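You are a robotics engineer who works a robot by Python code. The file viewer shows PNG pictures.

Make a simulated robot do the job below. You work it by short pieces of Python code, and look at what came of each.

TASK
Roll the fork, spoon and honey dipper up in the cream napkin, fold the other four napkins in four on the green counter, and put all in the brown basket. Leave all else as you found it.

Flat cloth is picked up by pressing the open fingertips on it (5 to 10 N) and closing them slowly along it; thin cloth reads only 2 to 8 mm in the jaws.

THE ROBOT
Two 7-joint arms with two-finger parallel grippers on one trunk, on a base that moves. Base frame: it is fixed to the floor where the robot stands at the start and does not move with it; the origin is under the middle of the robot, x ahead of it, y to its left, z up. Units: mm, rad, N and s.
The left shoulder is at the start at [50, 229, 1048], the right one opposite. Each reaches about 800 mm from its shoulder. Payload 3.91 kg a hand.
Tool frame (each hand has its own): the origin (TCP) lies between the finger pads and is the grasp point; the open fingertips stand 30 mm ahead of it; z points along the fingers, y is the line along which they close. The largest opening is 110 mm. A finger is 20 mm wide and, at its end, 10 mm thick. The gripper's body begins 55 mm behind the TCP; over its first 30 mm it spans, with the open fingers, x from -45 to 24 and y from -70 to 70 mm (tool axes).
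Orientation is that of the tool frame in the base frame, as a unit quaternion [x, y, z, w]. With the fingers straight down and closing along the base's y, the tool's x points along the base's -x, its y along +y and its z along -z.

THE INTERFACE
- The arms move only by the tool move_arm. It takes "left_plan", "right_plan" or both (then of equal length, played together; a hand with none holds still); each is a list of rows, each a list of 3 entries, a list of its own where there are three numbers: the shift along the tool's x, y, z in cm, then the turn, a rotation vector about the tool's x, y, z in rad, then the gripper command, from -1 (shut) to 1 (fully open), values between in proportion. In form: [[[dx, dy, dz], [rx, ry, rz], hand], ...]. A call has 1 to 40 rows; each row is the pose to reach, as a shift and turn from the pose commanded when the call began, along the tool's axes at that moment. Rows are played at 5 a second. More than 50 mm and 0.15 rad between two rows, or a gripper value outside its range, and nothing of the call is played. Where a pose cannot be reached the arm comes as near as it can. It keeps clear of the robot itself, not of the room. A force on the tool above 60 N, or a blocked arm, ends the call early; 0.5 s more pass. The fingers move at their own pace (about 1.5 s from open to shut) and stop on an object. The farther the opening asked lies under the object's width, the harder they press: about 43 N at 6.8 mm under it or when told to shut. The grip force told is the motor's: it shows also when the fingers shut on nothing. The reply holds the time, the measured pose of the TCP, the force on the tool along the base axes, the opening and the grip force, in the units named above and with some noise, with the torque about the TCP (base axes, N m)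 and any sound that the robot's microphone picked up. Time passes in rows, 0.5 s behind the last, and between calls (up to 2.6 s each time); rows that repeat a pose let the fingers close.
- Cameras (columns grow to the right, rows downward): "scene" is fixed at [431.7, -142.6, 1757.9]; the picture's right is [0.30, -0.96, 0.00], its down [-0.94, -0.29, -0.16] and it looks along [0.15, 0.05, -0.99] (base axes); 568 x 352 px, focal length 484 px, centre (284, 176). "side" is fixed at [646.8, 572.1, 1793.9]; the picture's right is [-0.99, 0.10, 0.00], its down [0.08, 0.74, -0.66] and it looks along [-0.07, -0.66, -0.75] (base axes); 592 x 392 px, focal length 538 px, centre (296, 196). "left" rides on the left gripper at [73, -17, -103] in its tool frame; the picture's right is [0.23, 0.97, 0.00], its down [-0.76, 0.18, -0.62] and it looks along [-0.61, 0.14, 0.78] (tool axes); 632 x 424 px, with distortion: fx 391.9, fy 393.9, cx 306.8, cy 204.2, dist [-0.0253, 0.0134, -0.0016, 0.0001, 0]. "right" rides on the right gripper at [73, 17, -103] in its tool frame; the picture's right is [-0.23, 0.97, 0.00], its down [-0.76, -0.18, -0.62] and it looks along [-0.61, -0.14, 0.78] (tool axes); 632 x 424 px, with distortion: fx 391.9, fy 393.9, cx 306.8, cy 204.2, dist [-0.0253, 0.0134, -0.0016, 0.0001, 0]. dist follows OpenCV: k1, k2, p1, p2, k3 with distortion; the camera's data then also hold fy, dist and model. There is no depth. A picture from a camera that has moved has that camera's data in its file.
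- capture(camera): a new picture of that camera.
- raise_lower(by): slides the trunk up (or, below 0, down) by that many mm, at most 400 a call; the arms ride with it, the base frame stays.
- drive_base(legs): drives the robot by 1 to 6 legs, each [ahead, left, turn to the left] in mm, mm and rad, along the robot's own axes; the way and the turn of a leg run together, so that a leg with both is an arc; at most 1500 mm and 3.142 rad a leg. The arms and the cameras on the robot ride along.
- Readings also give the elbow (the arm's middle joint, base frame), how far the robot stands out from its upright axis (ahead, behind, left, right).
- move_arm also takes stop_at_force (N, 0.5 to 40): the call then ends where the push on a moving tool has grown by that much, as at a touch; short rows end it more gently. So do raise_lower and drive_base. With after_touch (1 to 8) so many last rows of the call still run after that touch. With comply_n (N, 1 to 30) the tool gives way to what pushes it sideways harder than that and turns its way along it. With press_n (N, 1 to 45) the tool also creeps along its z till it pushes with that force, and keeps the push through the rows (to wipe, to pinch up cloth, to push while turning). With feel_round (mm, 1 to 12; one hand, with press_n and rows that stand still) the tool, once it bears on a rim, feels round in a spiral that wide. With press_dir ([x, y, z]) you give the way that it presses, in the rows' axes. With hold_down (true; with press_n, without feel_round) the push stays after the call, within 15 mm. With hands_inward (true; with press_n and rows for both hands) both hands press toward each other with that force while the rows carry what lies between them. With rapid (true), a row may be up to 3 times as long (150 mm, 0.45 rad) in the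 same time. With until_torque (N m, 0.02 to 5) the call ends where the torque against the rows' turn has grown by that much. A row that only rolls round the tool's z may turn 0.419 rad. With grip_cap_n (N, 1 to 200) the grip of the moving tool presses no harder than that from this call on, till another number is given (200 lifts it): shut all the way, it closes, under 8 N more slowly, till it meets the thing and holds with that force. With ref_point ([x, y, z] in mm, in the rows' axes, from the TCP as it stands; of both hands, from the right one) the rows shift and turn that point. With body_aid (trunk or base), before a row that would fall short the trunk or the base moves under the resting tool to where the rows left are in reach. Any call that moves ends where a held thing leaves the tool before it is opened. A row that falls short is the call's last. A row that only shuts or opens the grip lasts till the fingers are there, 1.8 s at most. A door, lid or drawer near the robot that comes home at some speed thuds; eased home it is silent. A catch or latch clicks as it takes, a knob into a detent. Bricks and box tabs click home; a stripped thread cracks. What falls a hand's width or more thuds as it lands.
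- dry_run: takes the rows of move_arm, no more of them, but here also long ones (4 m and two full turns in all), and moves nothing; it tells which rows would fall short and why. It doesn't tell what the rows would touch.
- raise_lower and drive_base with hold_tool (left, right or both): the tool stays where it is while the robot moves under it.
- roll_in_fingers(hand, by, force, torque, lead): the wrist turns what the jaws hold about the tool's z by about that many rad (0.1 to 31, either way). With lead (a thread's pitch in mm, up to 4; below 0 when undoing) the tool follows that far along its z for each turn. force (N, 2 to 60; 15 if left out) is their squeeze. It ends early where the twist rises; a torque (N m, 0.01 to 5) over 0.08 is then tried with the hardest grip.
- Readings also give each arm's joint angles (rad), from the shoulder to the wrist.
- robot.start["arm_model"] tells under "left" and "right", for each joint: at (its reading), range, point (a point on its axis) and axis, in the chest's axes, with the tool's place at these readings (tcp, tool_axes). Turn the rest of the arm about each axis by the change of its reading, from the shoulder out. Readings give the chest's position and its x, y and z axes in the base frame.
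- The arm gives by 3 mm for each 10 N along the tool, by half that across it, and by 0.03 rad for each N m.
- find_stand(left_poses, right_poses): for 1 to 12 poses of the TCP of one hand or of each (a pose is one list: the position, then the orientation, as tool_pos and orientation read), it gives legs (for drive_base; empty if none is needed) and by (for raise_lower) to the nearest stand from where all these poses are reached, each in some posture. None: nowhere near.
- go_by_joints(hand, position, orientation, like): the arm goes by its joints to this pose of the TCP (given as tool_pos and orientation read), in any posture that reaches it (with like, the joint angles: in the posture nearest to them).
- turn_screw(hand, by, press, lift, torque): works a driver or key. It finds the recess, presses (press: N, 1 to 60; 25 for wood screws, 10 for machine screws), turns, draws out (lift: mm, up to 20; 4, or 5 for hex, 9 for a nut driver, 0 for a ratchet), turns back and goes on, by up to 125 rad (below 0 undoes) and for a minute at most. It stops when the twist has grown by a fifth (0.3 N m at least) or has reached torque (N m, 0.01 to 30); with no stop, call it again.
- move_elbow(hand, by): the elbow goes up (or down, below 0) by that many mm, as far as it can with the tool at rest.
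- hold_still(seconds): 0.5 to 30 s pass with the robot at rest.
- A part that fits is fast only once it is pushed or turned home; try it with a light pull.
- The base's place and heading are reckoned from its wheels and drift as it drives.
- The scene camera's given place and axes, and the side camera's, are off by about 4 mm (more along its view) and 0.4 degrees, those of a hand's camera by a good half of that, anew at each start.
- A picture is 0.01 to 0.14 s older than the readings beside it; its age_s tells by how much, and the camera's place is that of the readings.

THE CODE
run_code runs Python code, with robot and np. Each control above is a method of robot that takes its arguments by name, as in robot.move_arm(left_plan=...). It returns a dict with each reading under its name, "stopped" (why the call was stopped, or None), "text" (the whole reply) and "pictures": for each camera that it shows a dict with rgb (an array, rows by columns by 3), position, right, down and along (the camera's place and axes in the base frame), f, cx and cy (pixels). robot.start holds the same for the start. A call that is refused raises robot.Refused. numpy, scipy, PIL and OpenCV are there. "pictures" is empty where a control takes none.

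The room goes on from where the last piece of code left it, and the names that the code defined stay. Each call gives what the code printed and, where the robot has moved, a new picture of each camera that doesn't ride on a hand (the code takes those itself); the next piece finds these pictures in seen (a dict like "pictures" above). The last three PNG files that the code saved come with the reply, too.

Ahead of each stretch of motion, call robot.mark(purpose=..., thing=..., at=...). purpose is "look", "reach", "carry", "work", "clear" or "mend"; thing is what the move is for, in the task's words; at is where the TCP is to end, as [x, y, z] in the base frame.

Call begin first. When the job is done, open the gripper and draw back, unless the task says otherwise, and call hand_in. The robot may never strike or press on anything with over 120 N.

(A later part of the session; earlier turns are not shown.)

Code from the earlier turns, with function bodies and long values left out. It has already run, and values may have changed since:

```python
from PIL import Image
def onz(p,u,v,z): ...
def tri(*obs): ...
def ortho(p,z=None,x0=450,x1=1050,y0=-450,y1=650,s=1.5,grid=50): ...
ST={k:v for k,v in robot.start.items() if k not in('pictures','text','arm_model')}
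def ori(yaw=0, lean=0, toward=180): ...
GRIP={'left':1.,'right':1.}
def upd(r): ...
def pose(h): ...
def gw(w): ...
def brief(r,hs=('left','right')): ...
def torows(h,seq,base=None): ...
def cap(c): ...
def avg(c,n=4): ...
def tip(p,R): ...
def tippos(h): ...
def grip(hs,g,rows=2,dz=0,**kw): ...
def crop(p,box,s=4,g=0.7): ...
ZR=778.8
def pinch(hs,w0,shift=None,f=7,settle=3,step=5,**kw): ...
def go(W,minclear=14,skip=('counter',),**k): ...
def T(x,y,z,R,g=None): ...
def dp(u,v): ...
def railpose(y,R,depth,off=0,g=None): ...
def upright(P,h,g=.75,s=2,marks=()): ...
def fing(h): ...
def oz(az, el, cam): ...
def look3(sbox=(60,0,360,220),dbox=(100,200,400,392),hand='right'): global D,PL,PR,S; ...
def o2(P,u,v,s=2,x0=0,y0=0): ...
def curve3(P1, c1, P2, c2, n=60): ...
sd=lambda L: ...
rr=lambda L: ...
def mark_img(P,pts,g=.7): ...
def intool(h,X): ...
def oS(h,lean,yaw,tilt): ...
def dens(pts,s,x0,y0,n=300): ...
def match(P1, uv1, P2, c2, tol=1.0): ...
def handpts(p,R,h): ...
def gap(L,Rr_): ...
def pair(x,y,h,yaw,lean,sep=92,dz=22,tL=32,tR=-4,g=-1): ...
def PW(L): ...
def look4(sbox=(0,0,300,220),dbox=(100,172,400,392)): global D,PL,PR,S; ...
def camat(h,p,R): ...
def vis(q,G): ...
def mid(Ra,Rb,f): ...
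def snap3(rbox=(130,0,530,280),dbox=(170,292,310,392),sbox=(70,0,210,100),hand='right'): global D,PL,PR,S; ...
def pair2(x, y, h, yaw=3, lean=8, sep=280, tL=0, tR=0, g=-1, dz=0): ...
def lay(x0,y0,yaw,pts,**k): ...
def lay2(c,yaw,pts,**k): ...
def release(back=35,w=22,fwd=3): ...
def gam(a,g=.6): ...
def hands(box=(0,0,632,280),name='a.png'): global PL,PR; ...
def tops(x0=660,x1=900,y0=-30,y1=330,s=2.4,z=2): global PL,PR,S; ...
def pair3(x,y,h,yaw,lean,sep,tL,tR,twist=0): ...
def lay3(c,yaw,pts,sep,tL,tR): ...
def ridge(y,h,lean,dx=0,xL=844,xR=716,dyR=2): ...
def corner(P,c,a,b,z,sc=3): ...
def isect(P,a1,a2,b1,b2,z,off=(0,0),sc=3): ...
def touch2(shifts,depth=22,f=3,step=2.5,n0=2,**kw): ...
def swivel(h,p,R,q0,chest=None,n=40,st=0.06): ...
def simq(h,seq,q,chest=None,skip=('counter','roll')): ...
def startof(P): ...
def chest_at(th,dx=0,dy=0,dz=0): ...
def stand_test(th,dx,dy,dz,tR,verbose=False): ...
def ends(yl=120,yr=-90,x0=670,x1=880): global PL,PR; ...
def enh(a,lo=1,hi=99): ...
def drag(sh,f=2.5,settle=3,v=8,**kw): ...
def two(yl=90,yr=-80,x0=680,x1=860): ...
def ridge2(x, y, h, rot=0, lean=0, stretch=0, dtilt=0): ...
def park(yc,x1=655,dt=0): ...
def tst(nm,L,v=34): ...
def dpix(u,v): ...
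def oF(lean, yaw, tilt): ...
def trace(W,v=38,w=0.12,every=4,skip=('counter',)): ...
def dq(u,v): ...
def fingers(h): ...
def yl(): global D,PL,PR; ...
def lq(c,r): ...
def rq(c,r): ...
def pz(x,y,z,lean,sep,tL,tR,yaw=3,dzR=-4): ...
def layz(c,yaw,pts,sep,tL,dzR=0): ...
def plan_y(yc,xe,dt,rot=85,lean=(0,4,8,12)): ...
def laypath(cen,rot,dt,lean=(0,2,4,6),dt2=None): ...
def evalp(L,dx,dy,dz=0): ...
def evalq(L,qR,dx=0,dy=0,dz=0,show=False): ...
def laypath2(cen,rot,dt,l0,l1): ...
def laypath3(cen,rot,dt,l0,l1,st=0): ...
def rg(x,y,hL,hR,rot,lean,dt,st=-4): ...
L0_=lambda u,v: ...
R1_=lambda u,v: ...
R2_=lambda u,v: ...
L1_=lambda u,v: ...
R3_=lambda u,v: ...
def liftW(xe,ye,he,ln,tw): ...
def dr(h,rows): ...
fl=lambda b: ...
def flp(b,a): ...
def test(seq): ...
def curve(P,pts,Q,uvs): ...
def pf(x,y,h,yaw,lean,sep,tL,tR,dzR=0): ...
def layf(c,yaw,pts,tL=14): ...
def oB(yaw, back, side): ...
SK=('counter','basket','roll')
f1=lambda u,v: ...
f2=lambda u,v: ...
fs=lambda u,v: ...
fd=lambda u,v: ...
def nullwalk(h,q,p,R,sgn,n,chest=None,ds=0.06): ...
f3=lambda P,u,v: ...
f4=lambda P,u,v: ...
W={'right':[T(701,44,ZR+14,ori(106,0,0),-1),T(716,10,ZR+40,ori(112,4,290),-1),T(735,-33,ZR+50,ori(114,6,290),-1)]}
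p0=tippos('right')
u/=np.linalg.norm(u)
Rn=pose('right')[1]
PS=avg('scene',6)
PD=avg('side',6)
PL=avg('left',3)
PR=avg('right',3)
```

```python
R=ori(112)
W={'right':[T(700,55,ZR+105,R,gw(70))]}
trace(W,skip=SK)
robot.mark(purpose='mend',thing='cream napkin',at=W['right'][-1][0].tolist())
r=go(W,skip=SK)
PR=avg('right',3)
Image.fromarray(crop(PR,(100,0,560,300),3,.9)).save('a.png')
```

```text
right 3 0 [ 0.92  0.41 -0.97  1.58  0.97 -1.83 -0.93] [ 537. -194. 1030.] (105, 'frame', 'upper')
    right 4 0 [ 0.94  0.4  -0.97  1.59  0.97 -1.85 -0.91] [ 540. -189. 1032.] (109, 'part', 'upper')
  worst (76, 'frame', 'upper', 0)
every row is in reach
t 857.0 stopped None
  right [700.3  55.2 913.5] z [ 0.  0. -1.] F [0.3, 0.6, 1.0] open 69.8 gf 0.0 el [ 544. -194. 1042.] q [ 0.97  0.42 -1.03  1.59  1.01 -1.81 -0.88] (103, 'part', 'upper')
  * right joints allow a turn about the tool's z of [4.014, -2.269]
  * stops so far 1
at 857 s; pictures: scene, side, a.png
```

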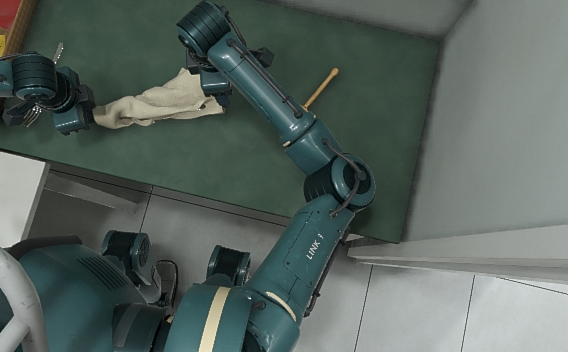

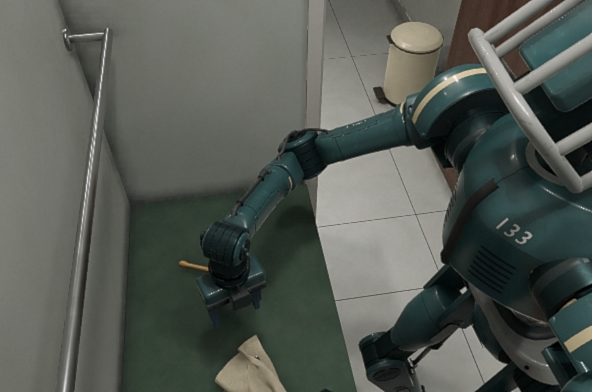

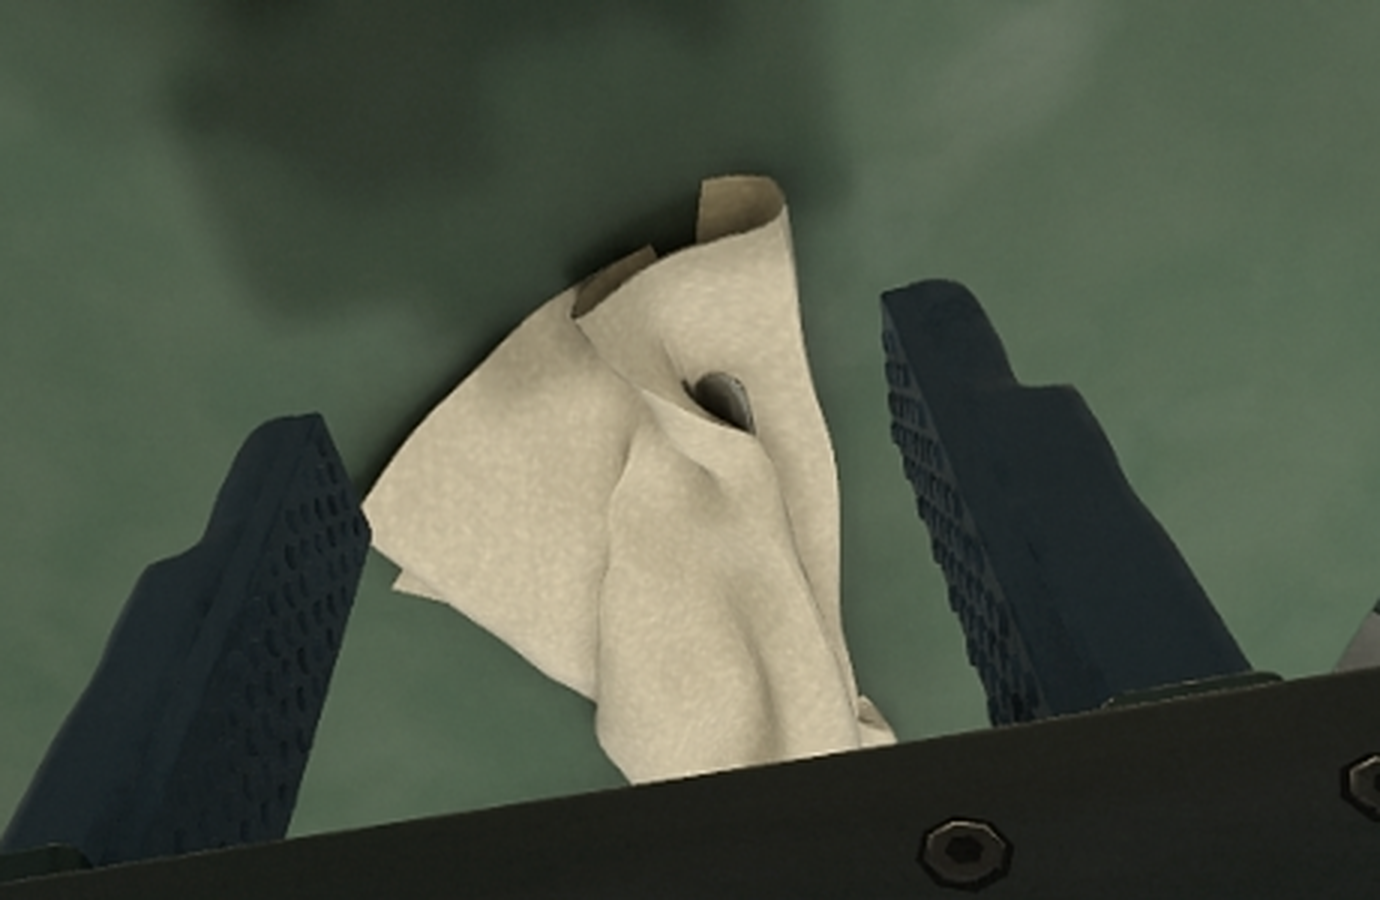

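```python
def cp(u,v,box=(100,0),s=3): return (u/s+box[0],v/s+box[1])
for nm,(u,v),h in [('T1',(700,180),3),('curl out',(785,200),12),('curl top',(765,228),20),('hem',(660,260),20),('spoon',(725,375),20),('G',(362,510),8),('I1',(393,588),2),('F',(652,246),5),('edge',(835,460),8)]:
    print(nm,onz(PR,*cp(u,v),ZR+h).round(0))
PD=avg('side',6);PS=avg('scene',6)
Image.fromarray(np.hstack([crop(PD,(205,322,305,392),9,.8),crop(PS,(150,65,250,135),9,.8)])).save('a.png')
Image.fromarray(gam(ortho(PR,ZR+12,620,790,20,220,s=6,grid=20),.9)).save('b.png')
```

```text
T1 [685.  55. 782.]
curl out [669.  53. 791.]
curl top [673.  56. 799.]
hem [692.  66. 799.]
spoon [674.  87. 799.]
G [749. 140. 787.]
I1 [742. 166. 781.]
F [692.  69. 784.]
edge [643. 110. 787.]
at 857 s; pictures: a.png, b.png
```

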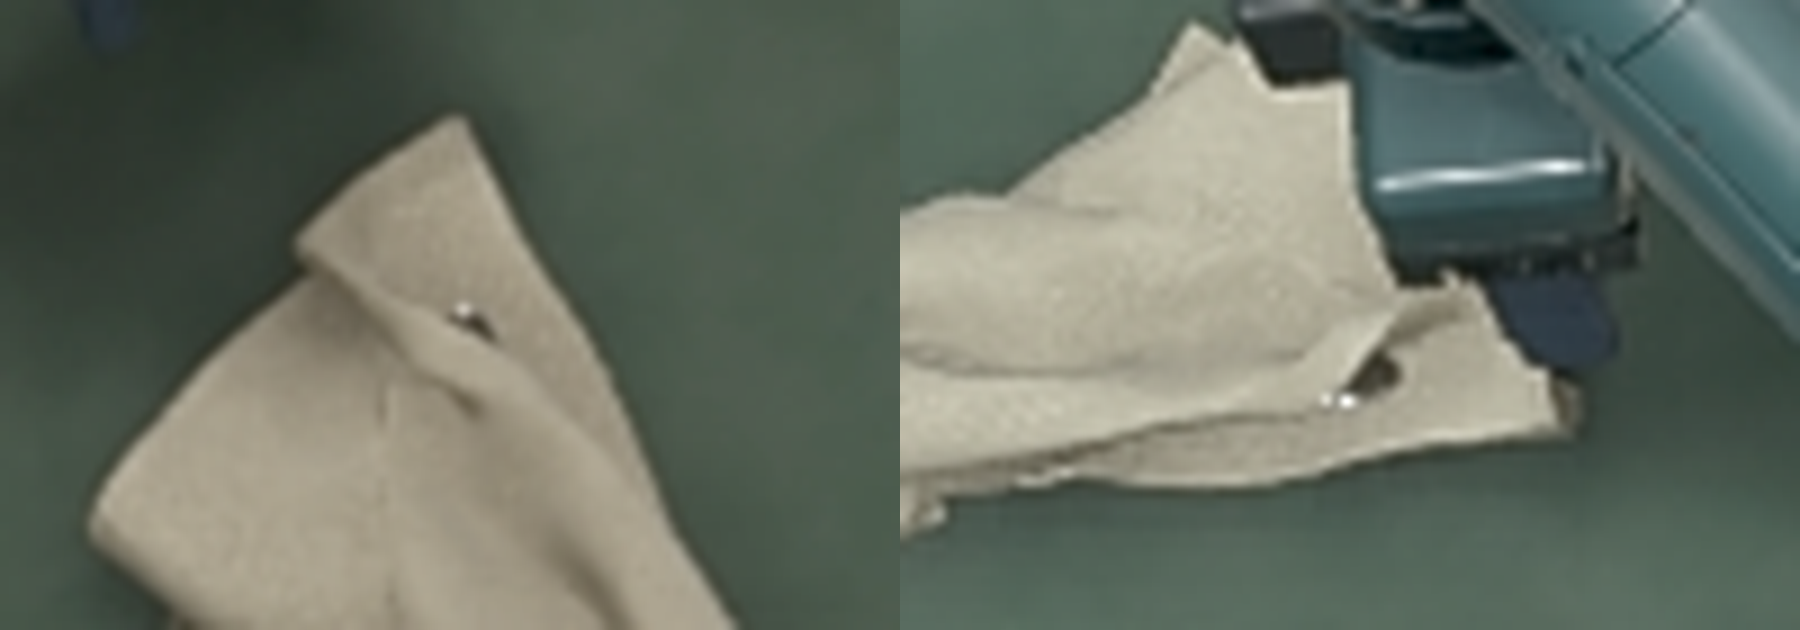

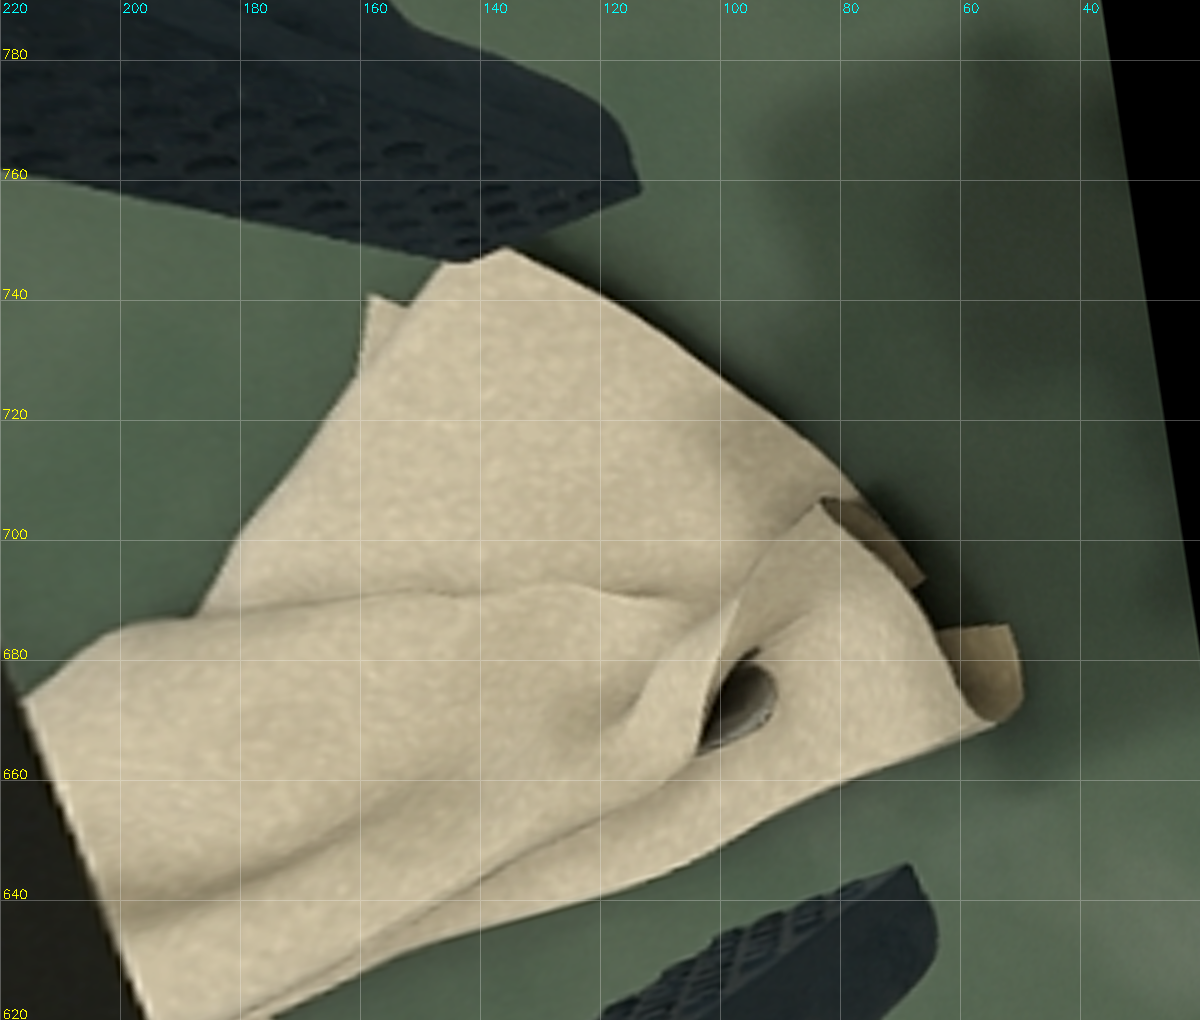

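```python
R=ori(117)
W={'right':[T(684,62,ZR+45,R,gw(54)),T(682,63,ZR+16,R,gw(52))]}
robot.mark(purpose='mend',thing='cream napkin',at=tip([682,63,ZR],R).tolist())
r=go(W,skip=SK,quiet=True)
P1=cap('right')
r=touch2({'right':[0,0]},depth=22,f=3)
P2=cap('right')
Image.fromarray(np.vstack([crop(P1,(130,20,530,280),2,.8),crop(P2,(130,20,530,280),2,.8)])).save('a.png')
```

```text
t 860.5 stopped stopped in row 9 (right hand): the force on the tool changed by as much as was asked; the commanded pose now lies on the row's line, as far along as the tool got
  right [681.9  63.4 808.7] z [ 0.  0. -1.] F [0.2, 0.4, 2.7] open 52.7 gf 0.1 el [ 519. -189. 1005.] q [ 0.83  0.4  -1.13  1.48  0.89 -1.59 -0.99] (52, 'roll', 'hand')
  * right joints allow a turn about the tool's z of [4.363, -2.094]
  * stops so far 1
  * stopped in row 9 (right hand) the force on the tool changed by as much as was asked; the commanded pose now lies on the row's line, as far along as the tool got
  tips [array([682. ,  63.4, 778.7])]
at 860 s; pictures: scene, side, a.png
```

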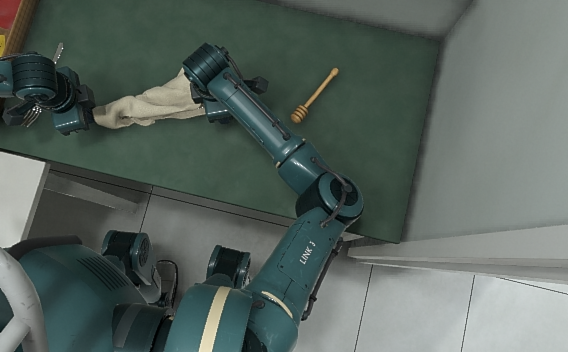

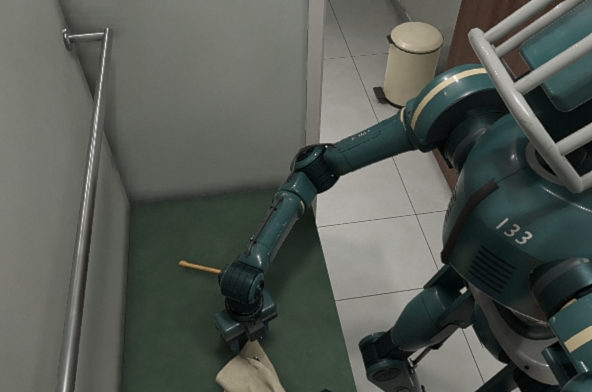

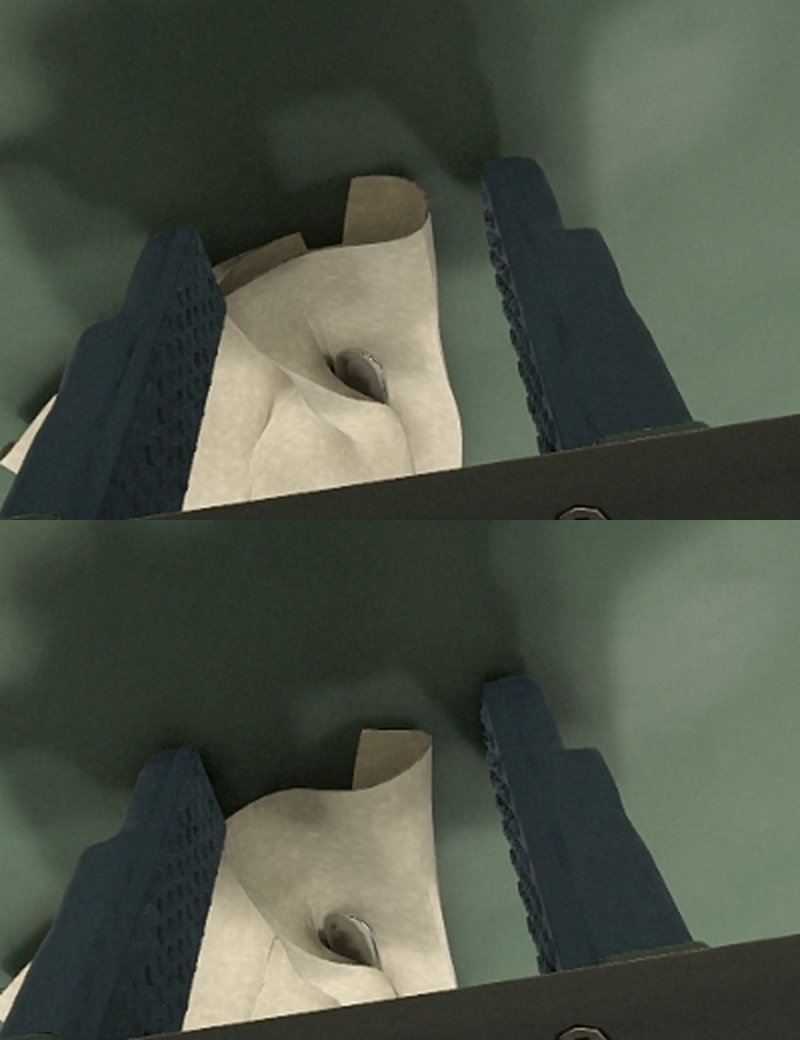

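```python
c1=lambda u,v:(u/2+130,v/2+20)
c2=lambda u,v:(u/2+130,(v-520)/2+20)
p,R=pose('right');tp=tippos('right')
for nm,o in [('spoon',[(PR,*cp(722,373)),(P1,*c1(352,349)),(P2,*c2(343,913))]),('T1',[(PR,*cp(701,180)),(P1,*c1(351,178)),(P2,*c2(362,730))]),('curltop',[(PR,*cp(785,210)),(P1,*c1(427,212)),(P2,*c2(431,738))])]:
    x,e=tri(*o);print(nm,x,e,(R.T@(x-tp)).round(1))
```

```text
spoon [675.5  92.4 787.1] [2.4, 0.4, 2.1] [-28.8  -7.3  -8.4]
T1 [683.9  56.  778.7] [0.5, 0.8, 1.3] [7.5 1.6 0. ]
curltop [663.8  66.  759.6] [1.1, 2.9, 2.8] [-10.5  15.1  19.1]
at 860 s; pictures: none, as the robot has not moved
```

```python
r=pinch(['right'],52,shift=[-3.2-4,6.2-2,0],f=6,settle=2,step=6)
P2=cap('right')
Image.fromarray(crop(P2,(180,20,480,280),3,.8)).save('a.png')
```

```text
t 864.1 stopped None
  right [675.6  67.1 808.8] z [ 0. -0. -1.] F [1.1, 0.1, 4.6] open 3.1 gf 19.6 el [ 518. -189. 1003.] q [ 0.82  0.39 -1.14  1.5   0.88 -1.6  -0.97] (52, 'roll', 'hand')
  * left_mean force [0.02, -0.09, 0.5]
  * right_mean force [1.4, -0.09, 6.58]
  * right joints allow a turn about the tool's z of [4.189, -2.094]
  * stops so far 1
  tips [array([675.6,  67. , 778.8])]
at 864 s; pictures: scene, side, a.png
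```

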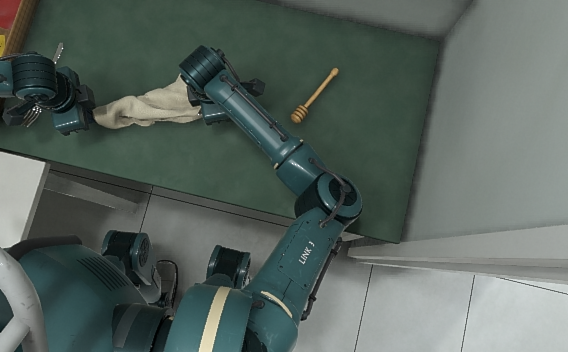

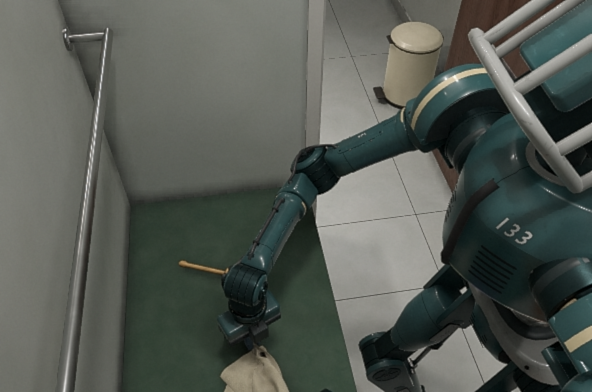

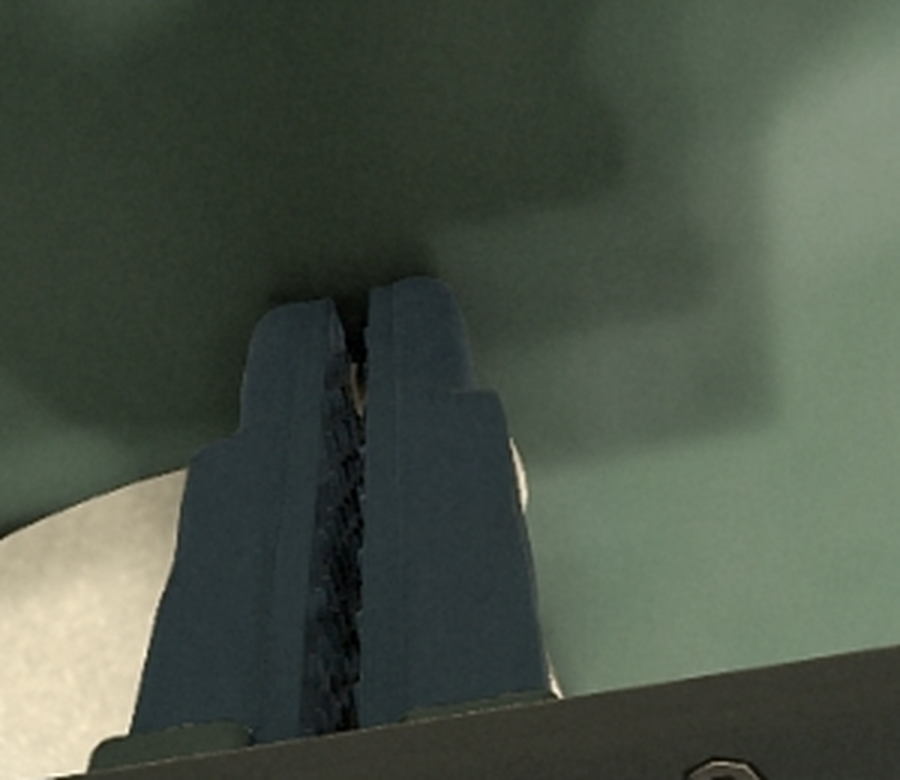

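```python
R=ori(112)
W={'right':[T(680,56,ZR+30,R,-1)]}
robot.mark(purpose='mend',thing='cream napkin',at=W['right'][-1][0].tolist())
r=go(W,v=15,skip=SK,hold=2)
PD=avg('side',4);PS=avg('scene',4);P2=cap('right')
Image.fromarray(np.hstack([crop(PD,(205,312,305,392),8,.8),crop(PS,(90,60,230,140),8,.8)])).save('a.png')
Image.fromarray(crop(P2,(130,20,530,300),3,.8)).save('b.png')
print(np.linalg.norm(tippos('left')-tippos('right')),r['text'])
```

```text
t 865.4 stopped None
  right [679.2  56.2 836.7] z [-0. -0. -1.] F [0.0, 0.7, 0.9] open 3.1 gf 19.1 el [ 521. -198. 1011.] q [ 0.84  0.43 -1.09  1.56  0.91 -1.67 -0.89] (80, 'roll', 'hand')
  * left_mean force [0.0, -0.15, 0.47]
  * right_mean force [0.19, 0.72, 0.89]
  * right joints allow a turn about the tool's z of [4.363, -2.269]
  * stops so far 1
272.47736318219336 clock: 865.4
left_tool_pos: [582.7, 311.2, 837.9]
left_orientation: [0.485, 0.875, -0.004, 0.003]
left_force: [-0.1, -0.1, 0.5]
left_mean force: [0.0, -0.15, 0.47]
left_ft_torque: [0.01, -0.02, 0.0]
left_opening: 1.6
left_grip_force: 43.3
left_joint angles: [1.297, 0.721, -1.794, 1.878, 1.241, -1.25, 0.094]
left_elbow: [438.8, 557.9, 1125.8]
right_tool_pos: [679.2, 56.2, 836.7]
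right_orientation: [0.83, -0.557, 0.001, 0.002]
right_force: [0.0, 0.7, 0.9]
right_mean force: [0.19, 0.72, 0.89]
right_ft_torque: [-0.09, 0.01, 0.0]
right_opening: 3.1
right_grip_force: 19.1
right_joint angles: [0.841, 0.426, -1.093, 1.564, 0.913, -1.669, -0.892]
right_elbow: [521.2, -198.1, 1011.1]
right joints allow a turn about the tool's z of: [4.363, -2.269]
trunk travel left (down, up): [-417.0, 86.0]
robot x, y, heading: [206.9, 105.6, 0.124]
stands out: [520.0, 300.0, 480.0, 410.0]
chest position: [208.6, 106.1, 1197.2]
chest axes: [[0.9921, 0.1257, 0.0], [-0.1257, 0.9921, 0.0], [0.0, 0.0, 1.0]]
stops so far: 1
at 865 s; pictures: scene, side, a.png, b.png
```

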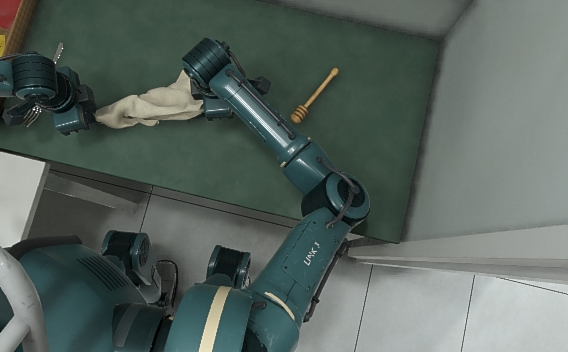

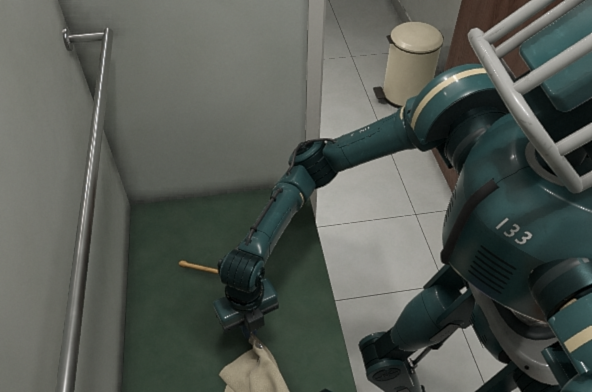

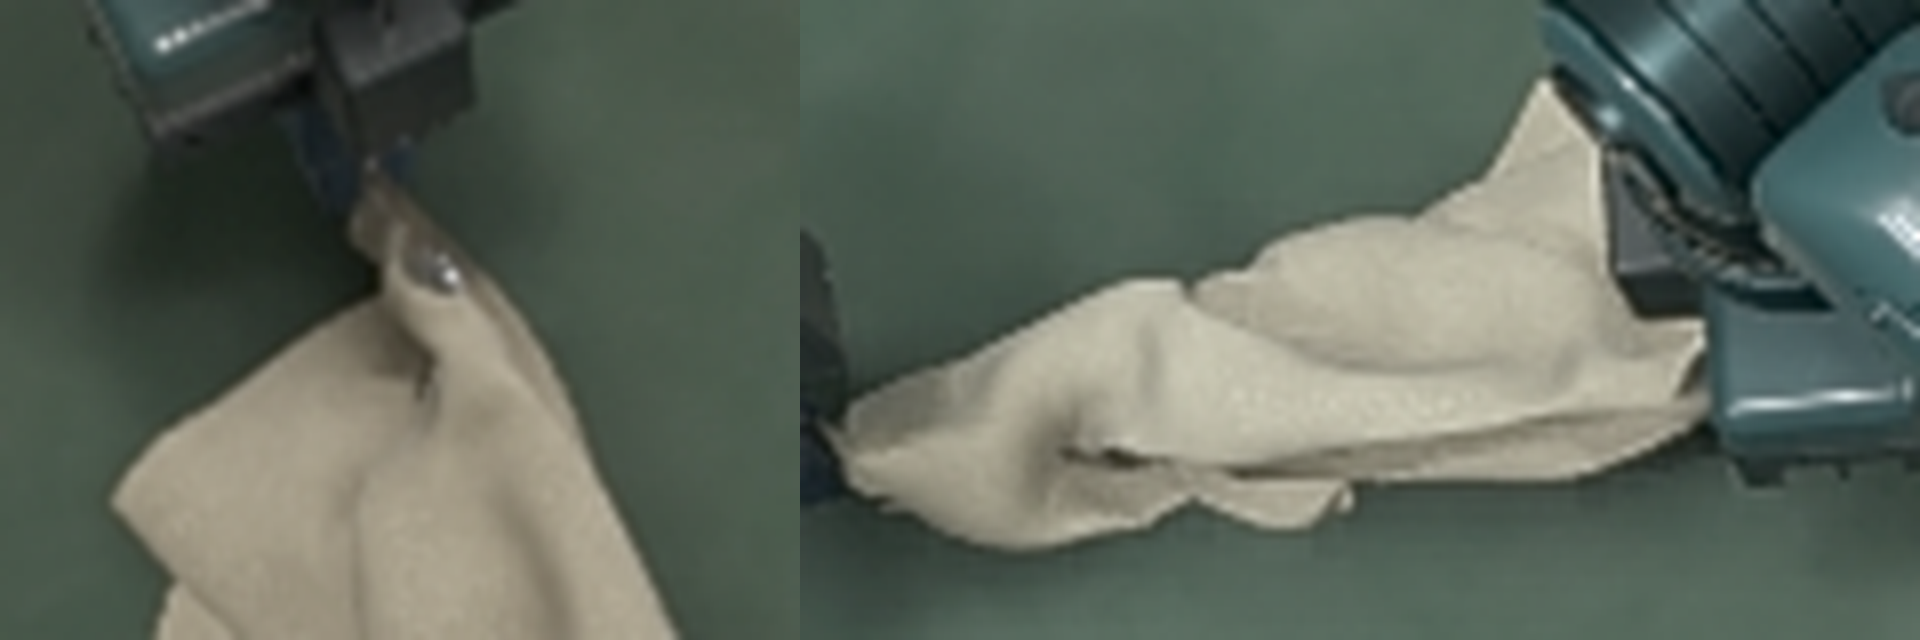

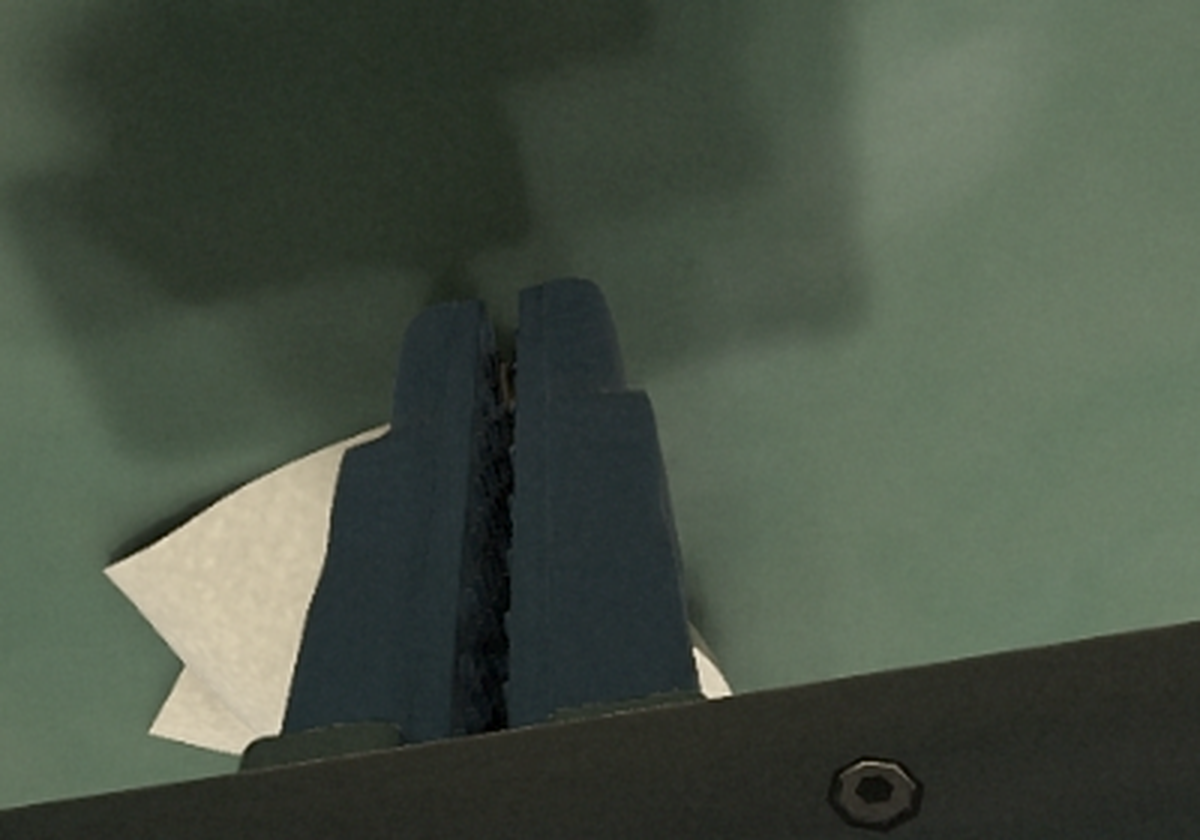

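```python
r=grip('right',-1,rows=3,grip_cap_n=42)
def pull(d,f,n=None,hand='right',step=5,dz=0):
    a=tippos('right')-tippos('left');a[2]=0;a/=np.linalg.norm(a)
    if hand=='left': a=-a
    p,R=pose(hand);n=int(np.ceil(d/step))
    r=upd(robot.move_arm(**{hand+'_plan':torows(hand,[(p+(a*d+[0,0,dz])*(i+1)/n,R,GRIP[hand]) for i in range(n)])},stop_at_force=f));brief(r)
    print('dist',np.linalg.norm(tippos('left')-tippos('right')).round(1));return r
def view(fn='a.png',bs=(60,50,250,150),bd=(195,302,315,392)):
    global PS,PD
    PD=avg('side',4);PS=avg('scene',4)
    a=crop(PD,bd,6,.8);b=crop(PS,bs,6,.8);H=max(len(a),len(b))
    pad=lambda x:np.vstack([x,np.zeros((H-len(x),x.shape[1],3),np.uint8)])
    Image.fromarray(np.hstack([pad(a),pad(b)])).save(fn)
robot.mark(purpose='mend',thing='cream napkin',at=[715,-40,ZR+60])
r=pull(100,6)
view()
```

```text
t 866.1 stopped None
  right [679.   56.1 836.3] z [-0. -0. -1.] F [0.2, 0.7, 0.8] open 3.1 gf 18.3 el [ 521. -198. 1011.] q [ 0.84  0.43 -1.09  1.56  0.91 -1.67 -0.89] (79, 'roll', 'hand')
  * left_mean force [0.01, -0.15, 0.47]
  * right_mean force [0.2, 0.72, 0.82]
  * right joints allow a turn about the tool's z of [4.363, -2.269]
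  * stops so far 1
t 869.1 stopped stopped in row 12 (right hand): the force on the tool changed by as much as was asked; the commanded pose now lies on the row's line, as far along as the tool got
  left [583.8 307.5 838.6] z [ 0.01 -0.02 -1.  ] F [1.3, -3.4, 0.0] open 1.6 gf 43.4 el [ 439.  557. 1126.] q [ 1.3   0.72 -1.79  1.88  1.24 -1.24  0.09] (99, 'roll', 'hand')
  right [695.7   9.4 836. ] z [-0.01  0.01 -1.  ] F [-1.1, 3.8, 0.8] open 3.1 gf 18.4 el [ 513. -230. 1018.] q [ 0.83  0.54 -1.05  1.57  0.96 -1.63 -0.99] (69, 'part', 'upper')
  * right joints allow a turn about the tool's z of [4.712, -2.094]
  * stops so far 1
  * stopped in row 12 (right hand) the force on the tool changed by as much as was asked; the commanded pose now lies on the row's line, as far along as the tool got
dist 317.4
at 869 s; pictures: scene, side, a.png
```

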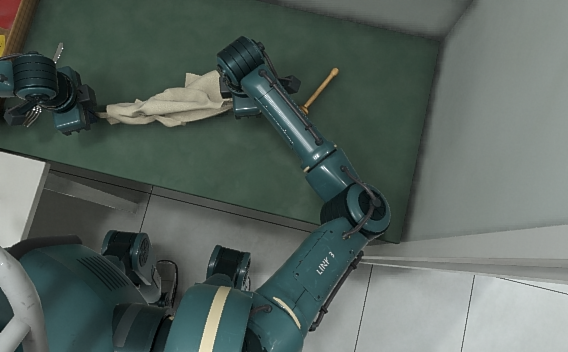

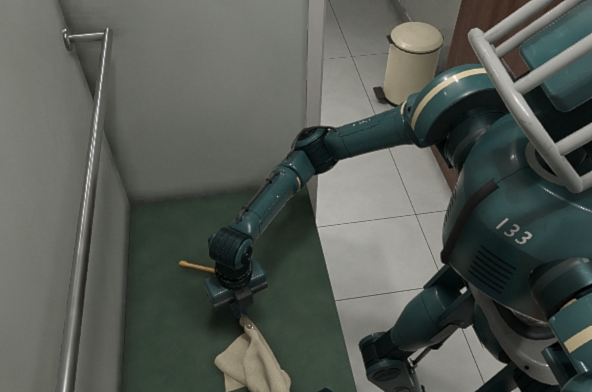

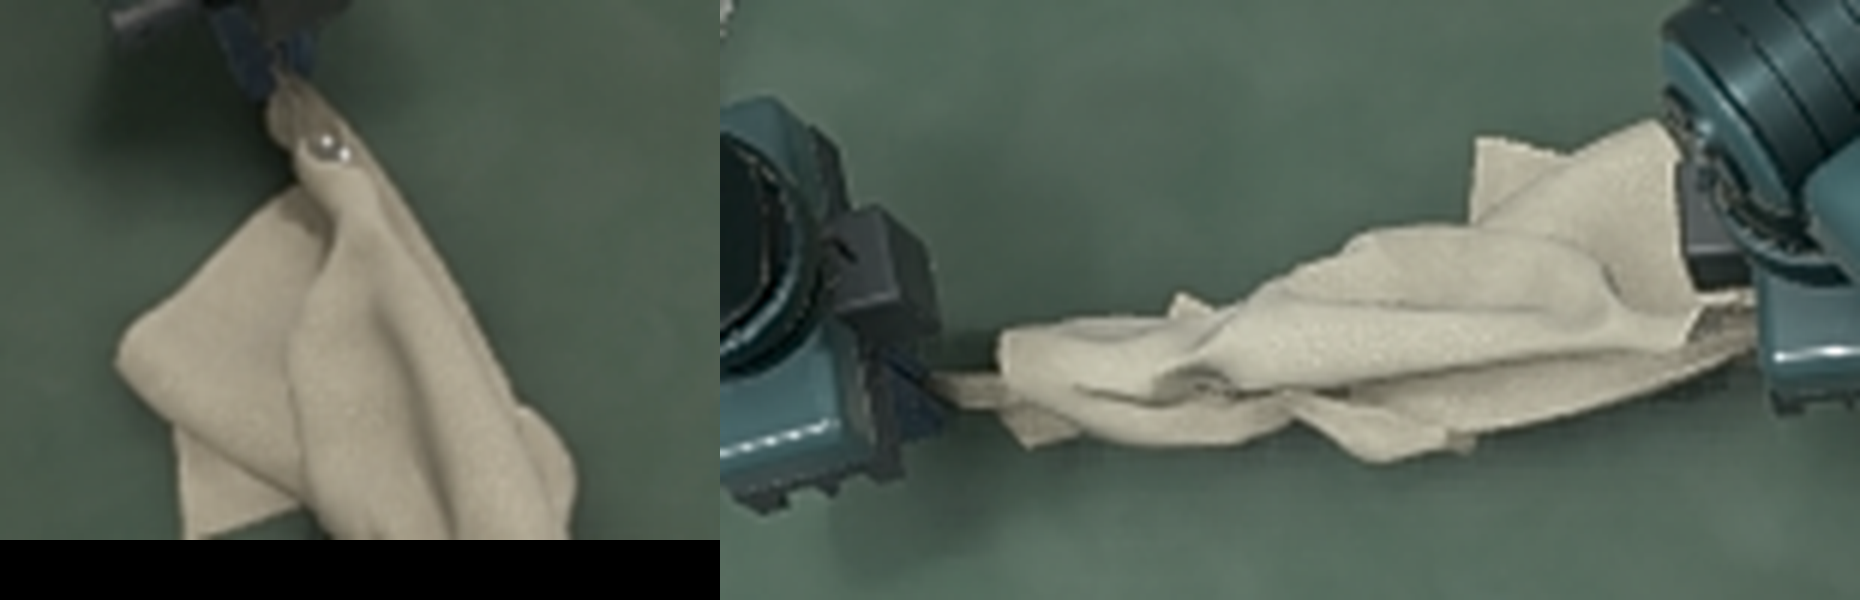

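```python
def both(dl,dr=None,v=15,hold=2,**k):
    dr=dl if dr is None else dr
    W={'left':[(pose('left')[0]+np.array(dl,float),None,None)],'right':[(pose('right')[0]+np.array(dr,float),None,None)]}
    r=go(W,v=v,hold=hold,skip=SK,**k);print('tips',tippos('left').round(),tippos('right').round(),np.linalg.norm(tippos('left')-tippos('right')).round(1));return r
robot.mark(purpose='mend',thing='cream napkin',at=[695,10,ZR+140])
r=both([0,0,80],[-1,3,82])
view(bd=(185,282,315,392))
```

```text
t 871.0 stopped None
  left [583.4 308.  918.4] z [ 0.01 -0.01 -1.  ] F [1.0, -2.2, -0.1] open 1.6 gf 42.7 el [ 436.  569. 1159.] q [ 1.42  0.77 -1.69  1.99  1.38 -1.4   0.1 ] (172, 'roll', 'hand')
  right [695.3  13.1 918. ] z [-0.01  0.   -1.  ] F [-0.5, 2.7, 0.8] open 3.1 gf 18.9 el [ 533. -234. 1049.] q [ 0.96  0.56 -1.02  1.68  1.08 -1.8  -0.91] (65, 'part', 'upper')
  * left_mean force [0.83, -2.29, 0.0]
  * right_mean force [-0.64, 2.78, 0.84]
  * left joints allow a turn about the tool's z of [3.142, -2.967]
  * right joints allow a turn about the tool's z of [4.014, -2.094]
  * stops so far 1
tips [584. 308. 888.] [695.  13. 888.] 314.8
at 872 s; pictures: scene, side, a.png
```

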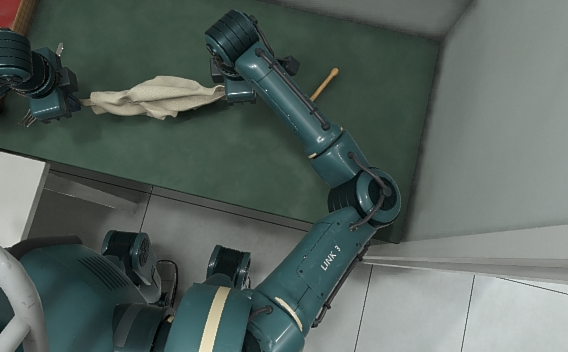

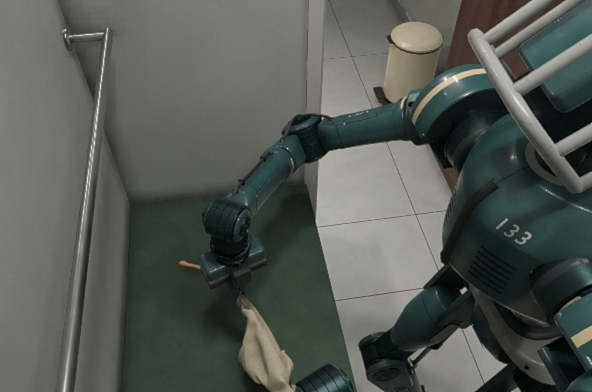

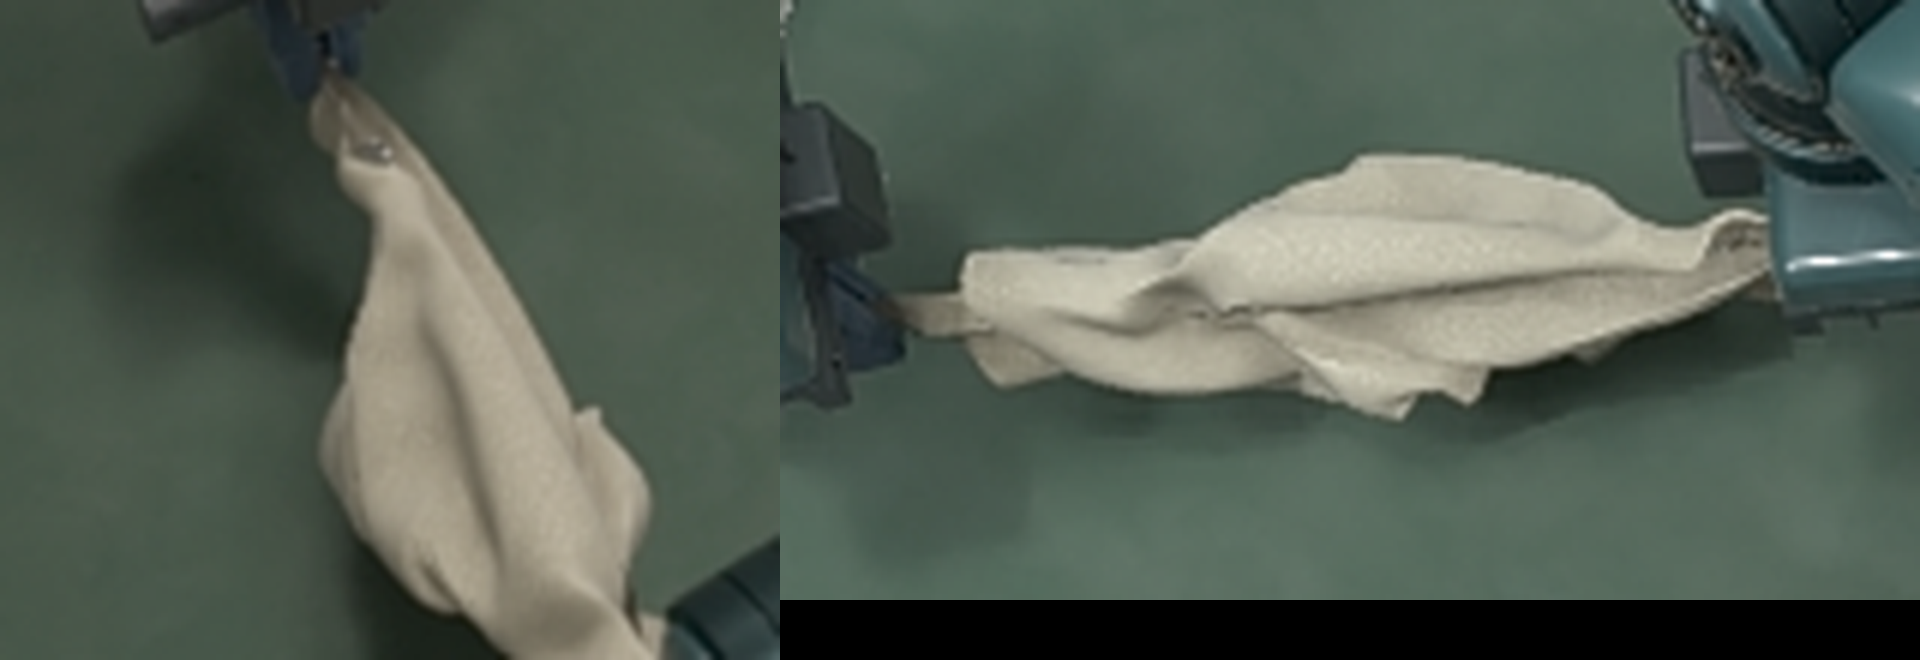

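```python
PL=avg('left',3);PR=avg('right',3)
Image.fromarray(np.hstack([crop(PL,(150,60,450,300),3,.7),crop(PR,(150,60,450,300),3,.7)])).save('a.png')
PS=avg('scene',10)
Image.fromarray(crop(PS,(70,60,240,135),11,.9)).save('b.png')
```

```text
at 872 s; pictures: a.png, b.png
```

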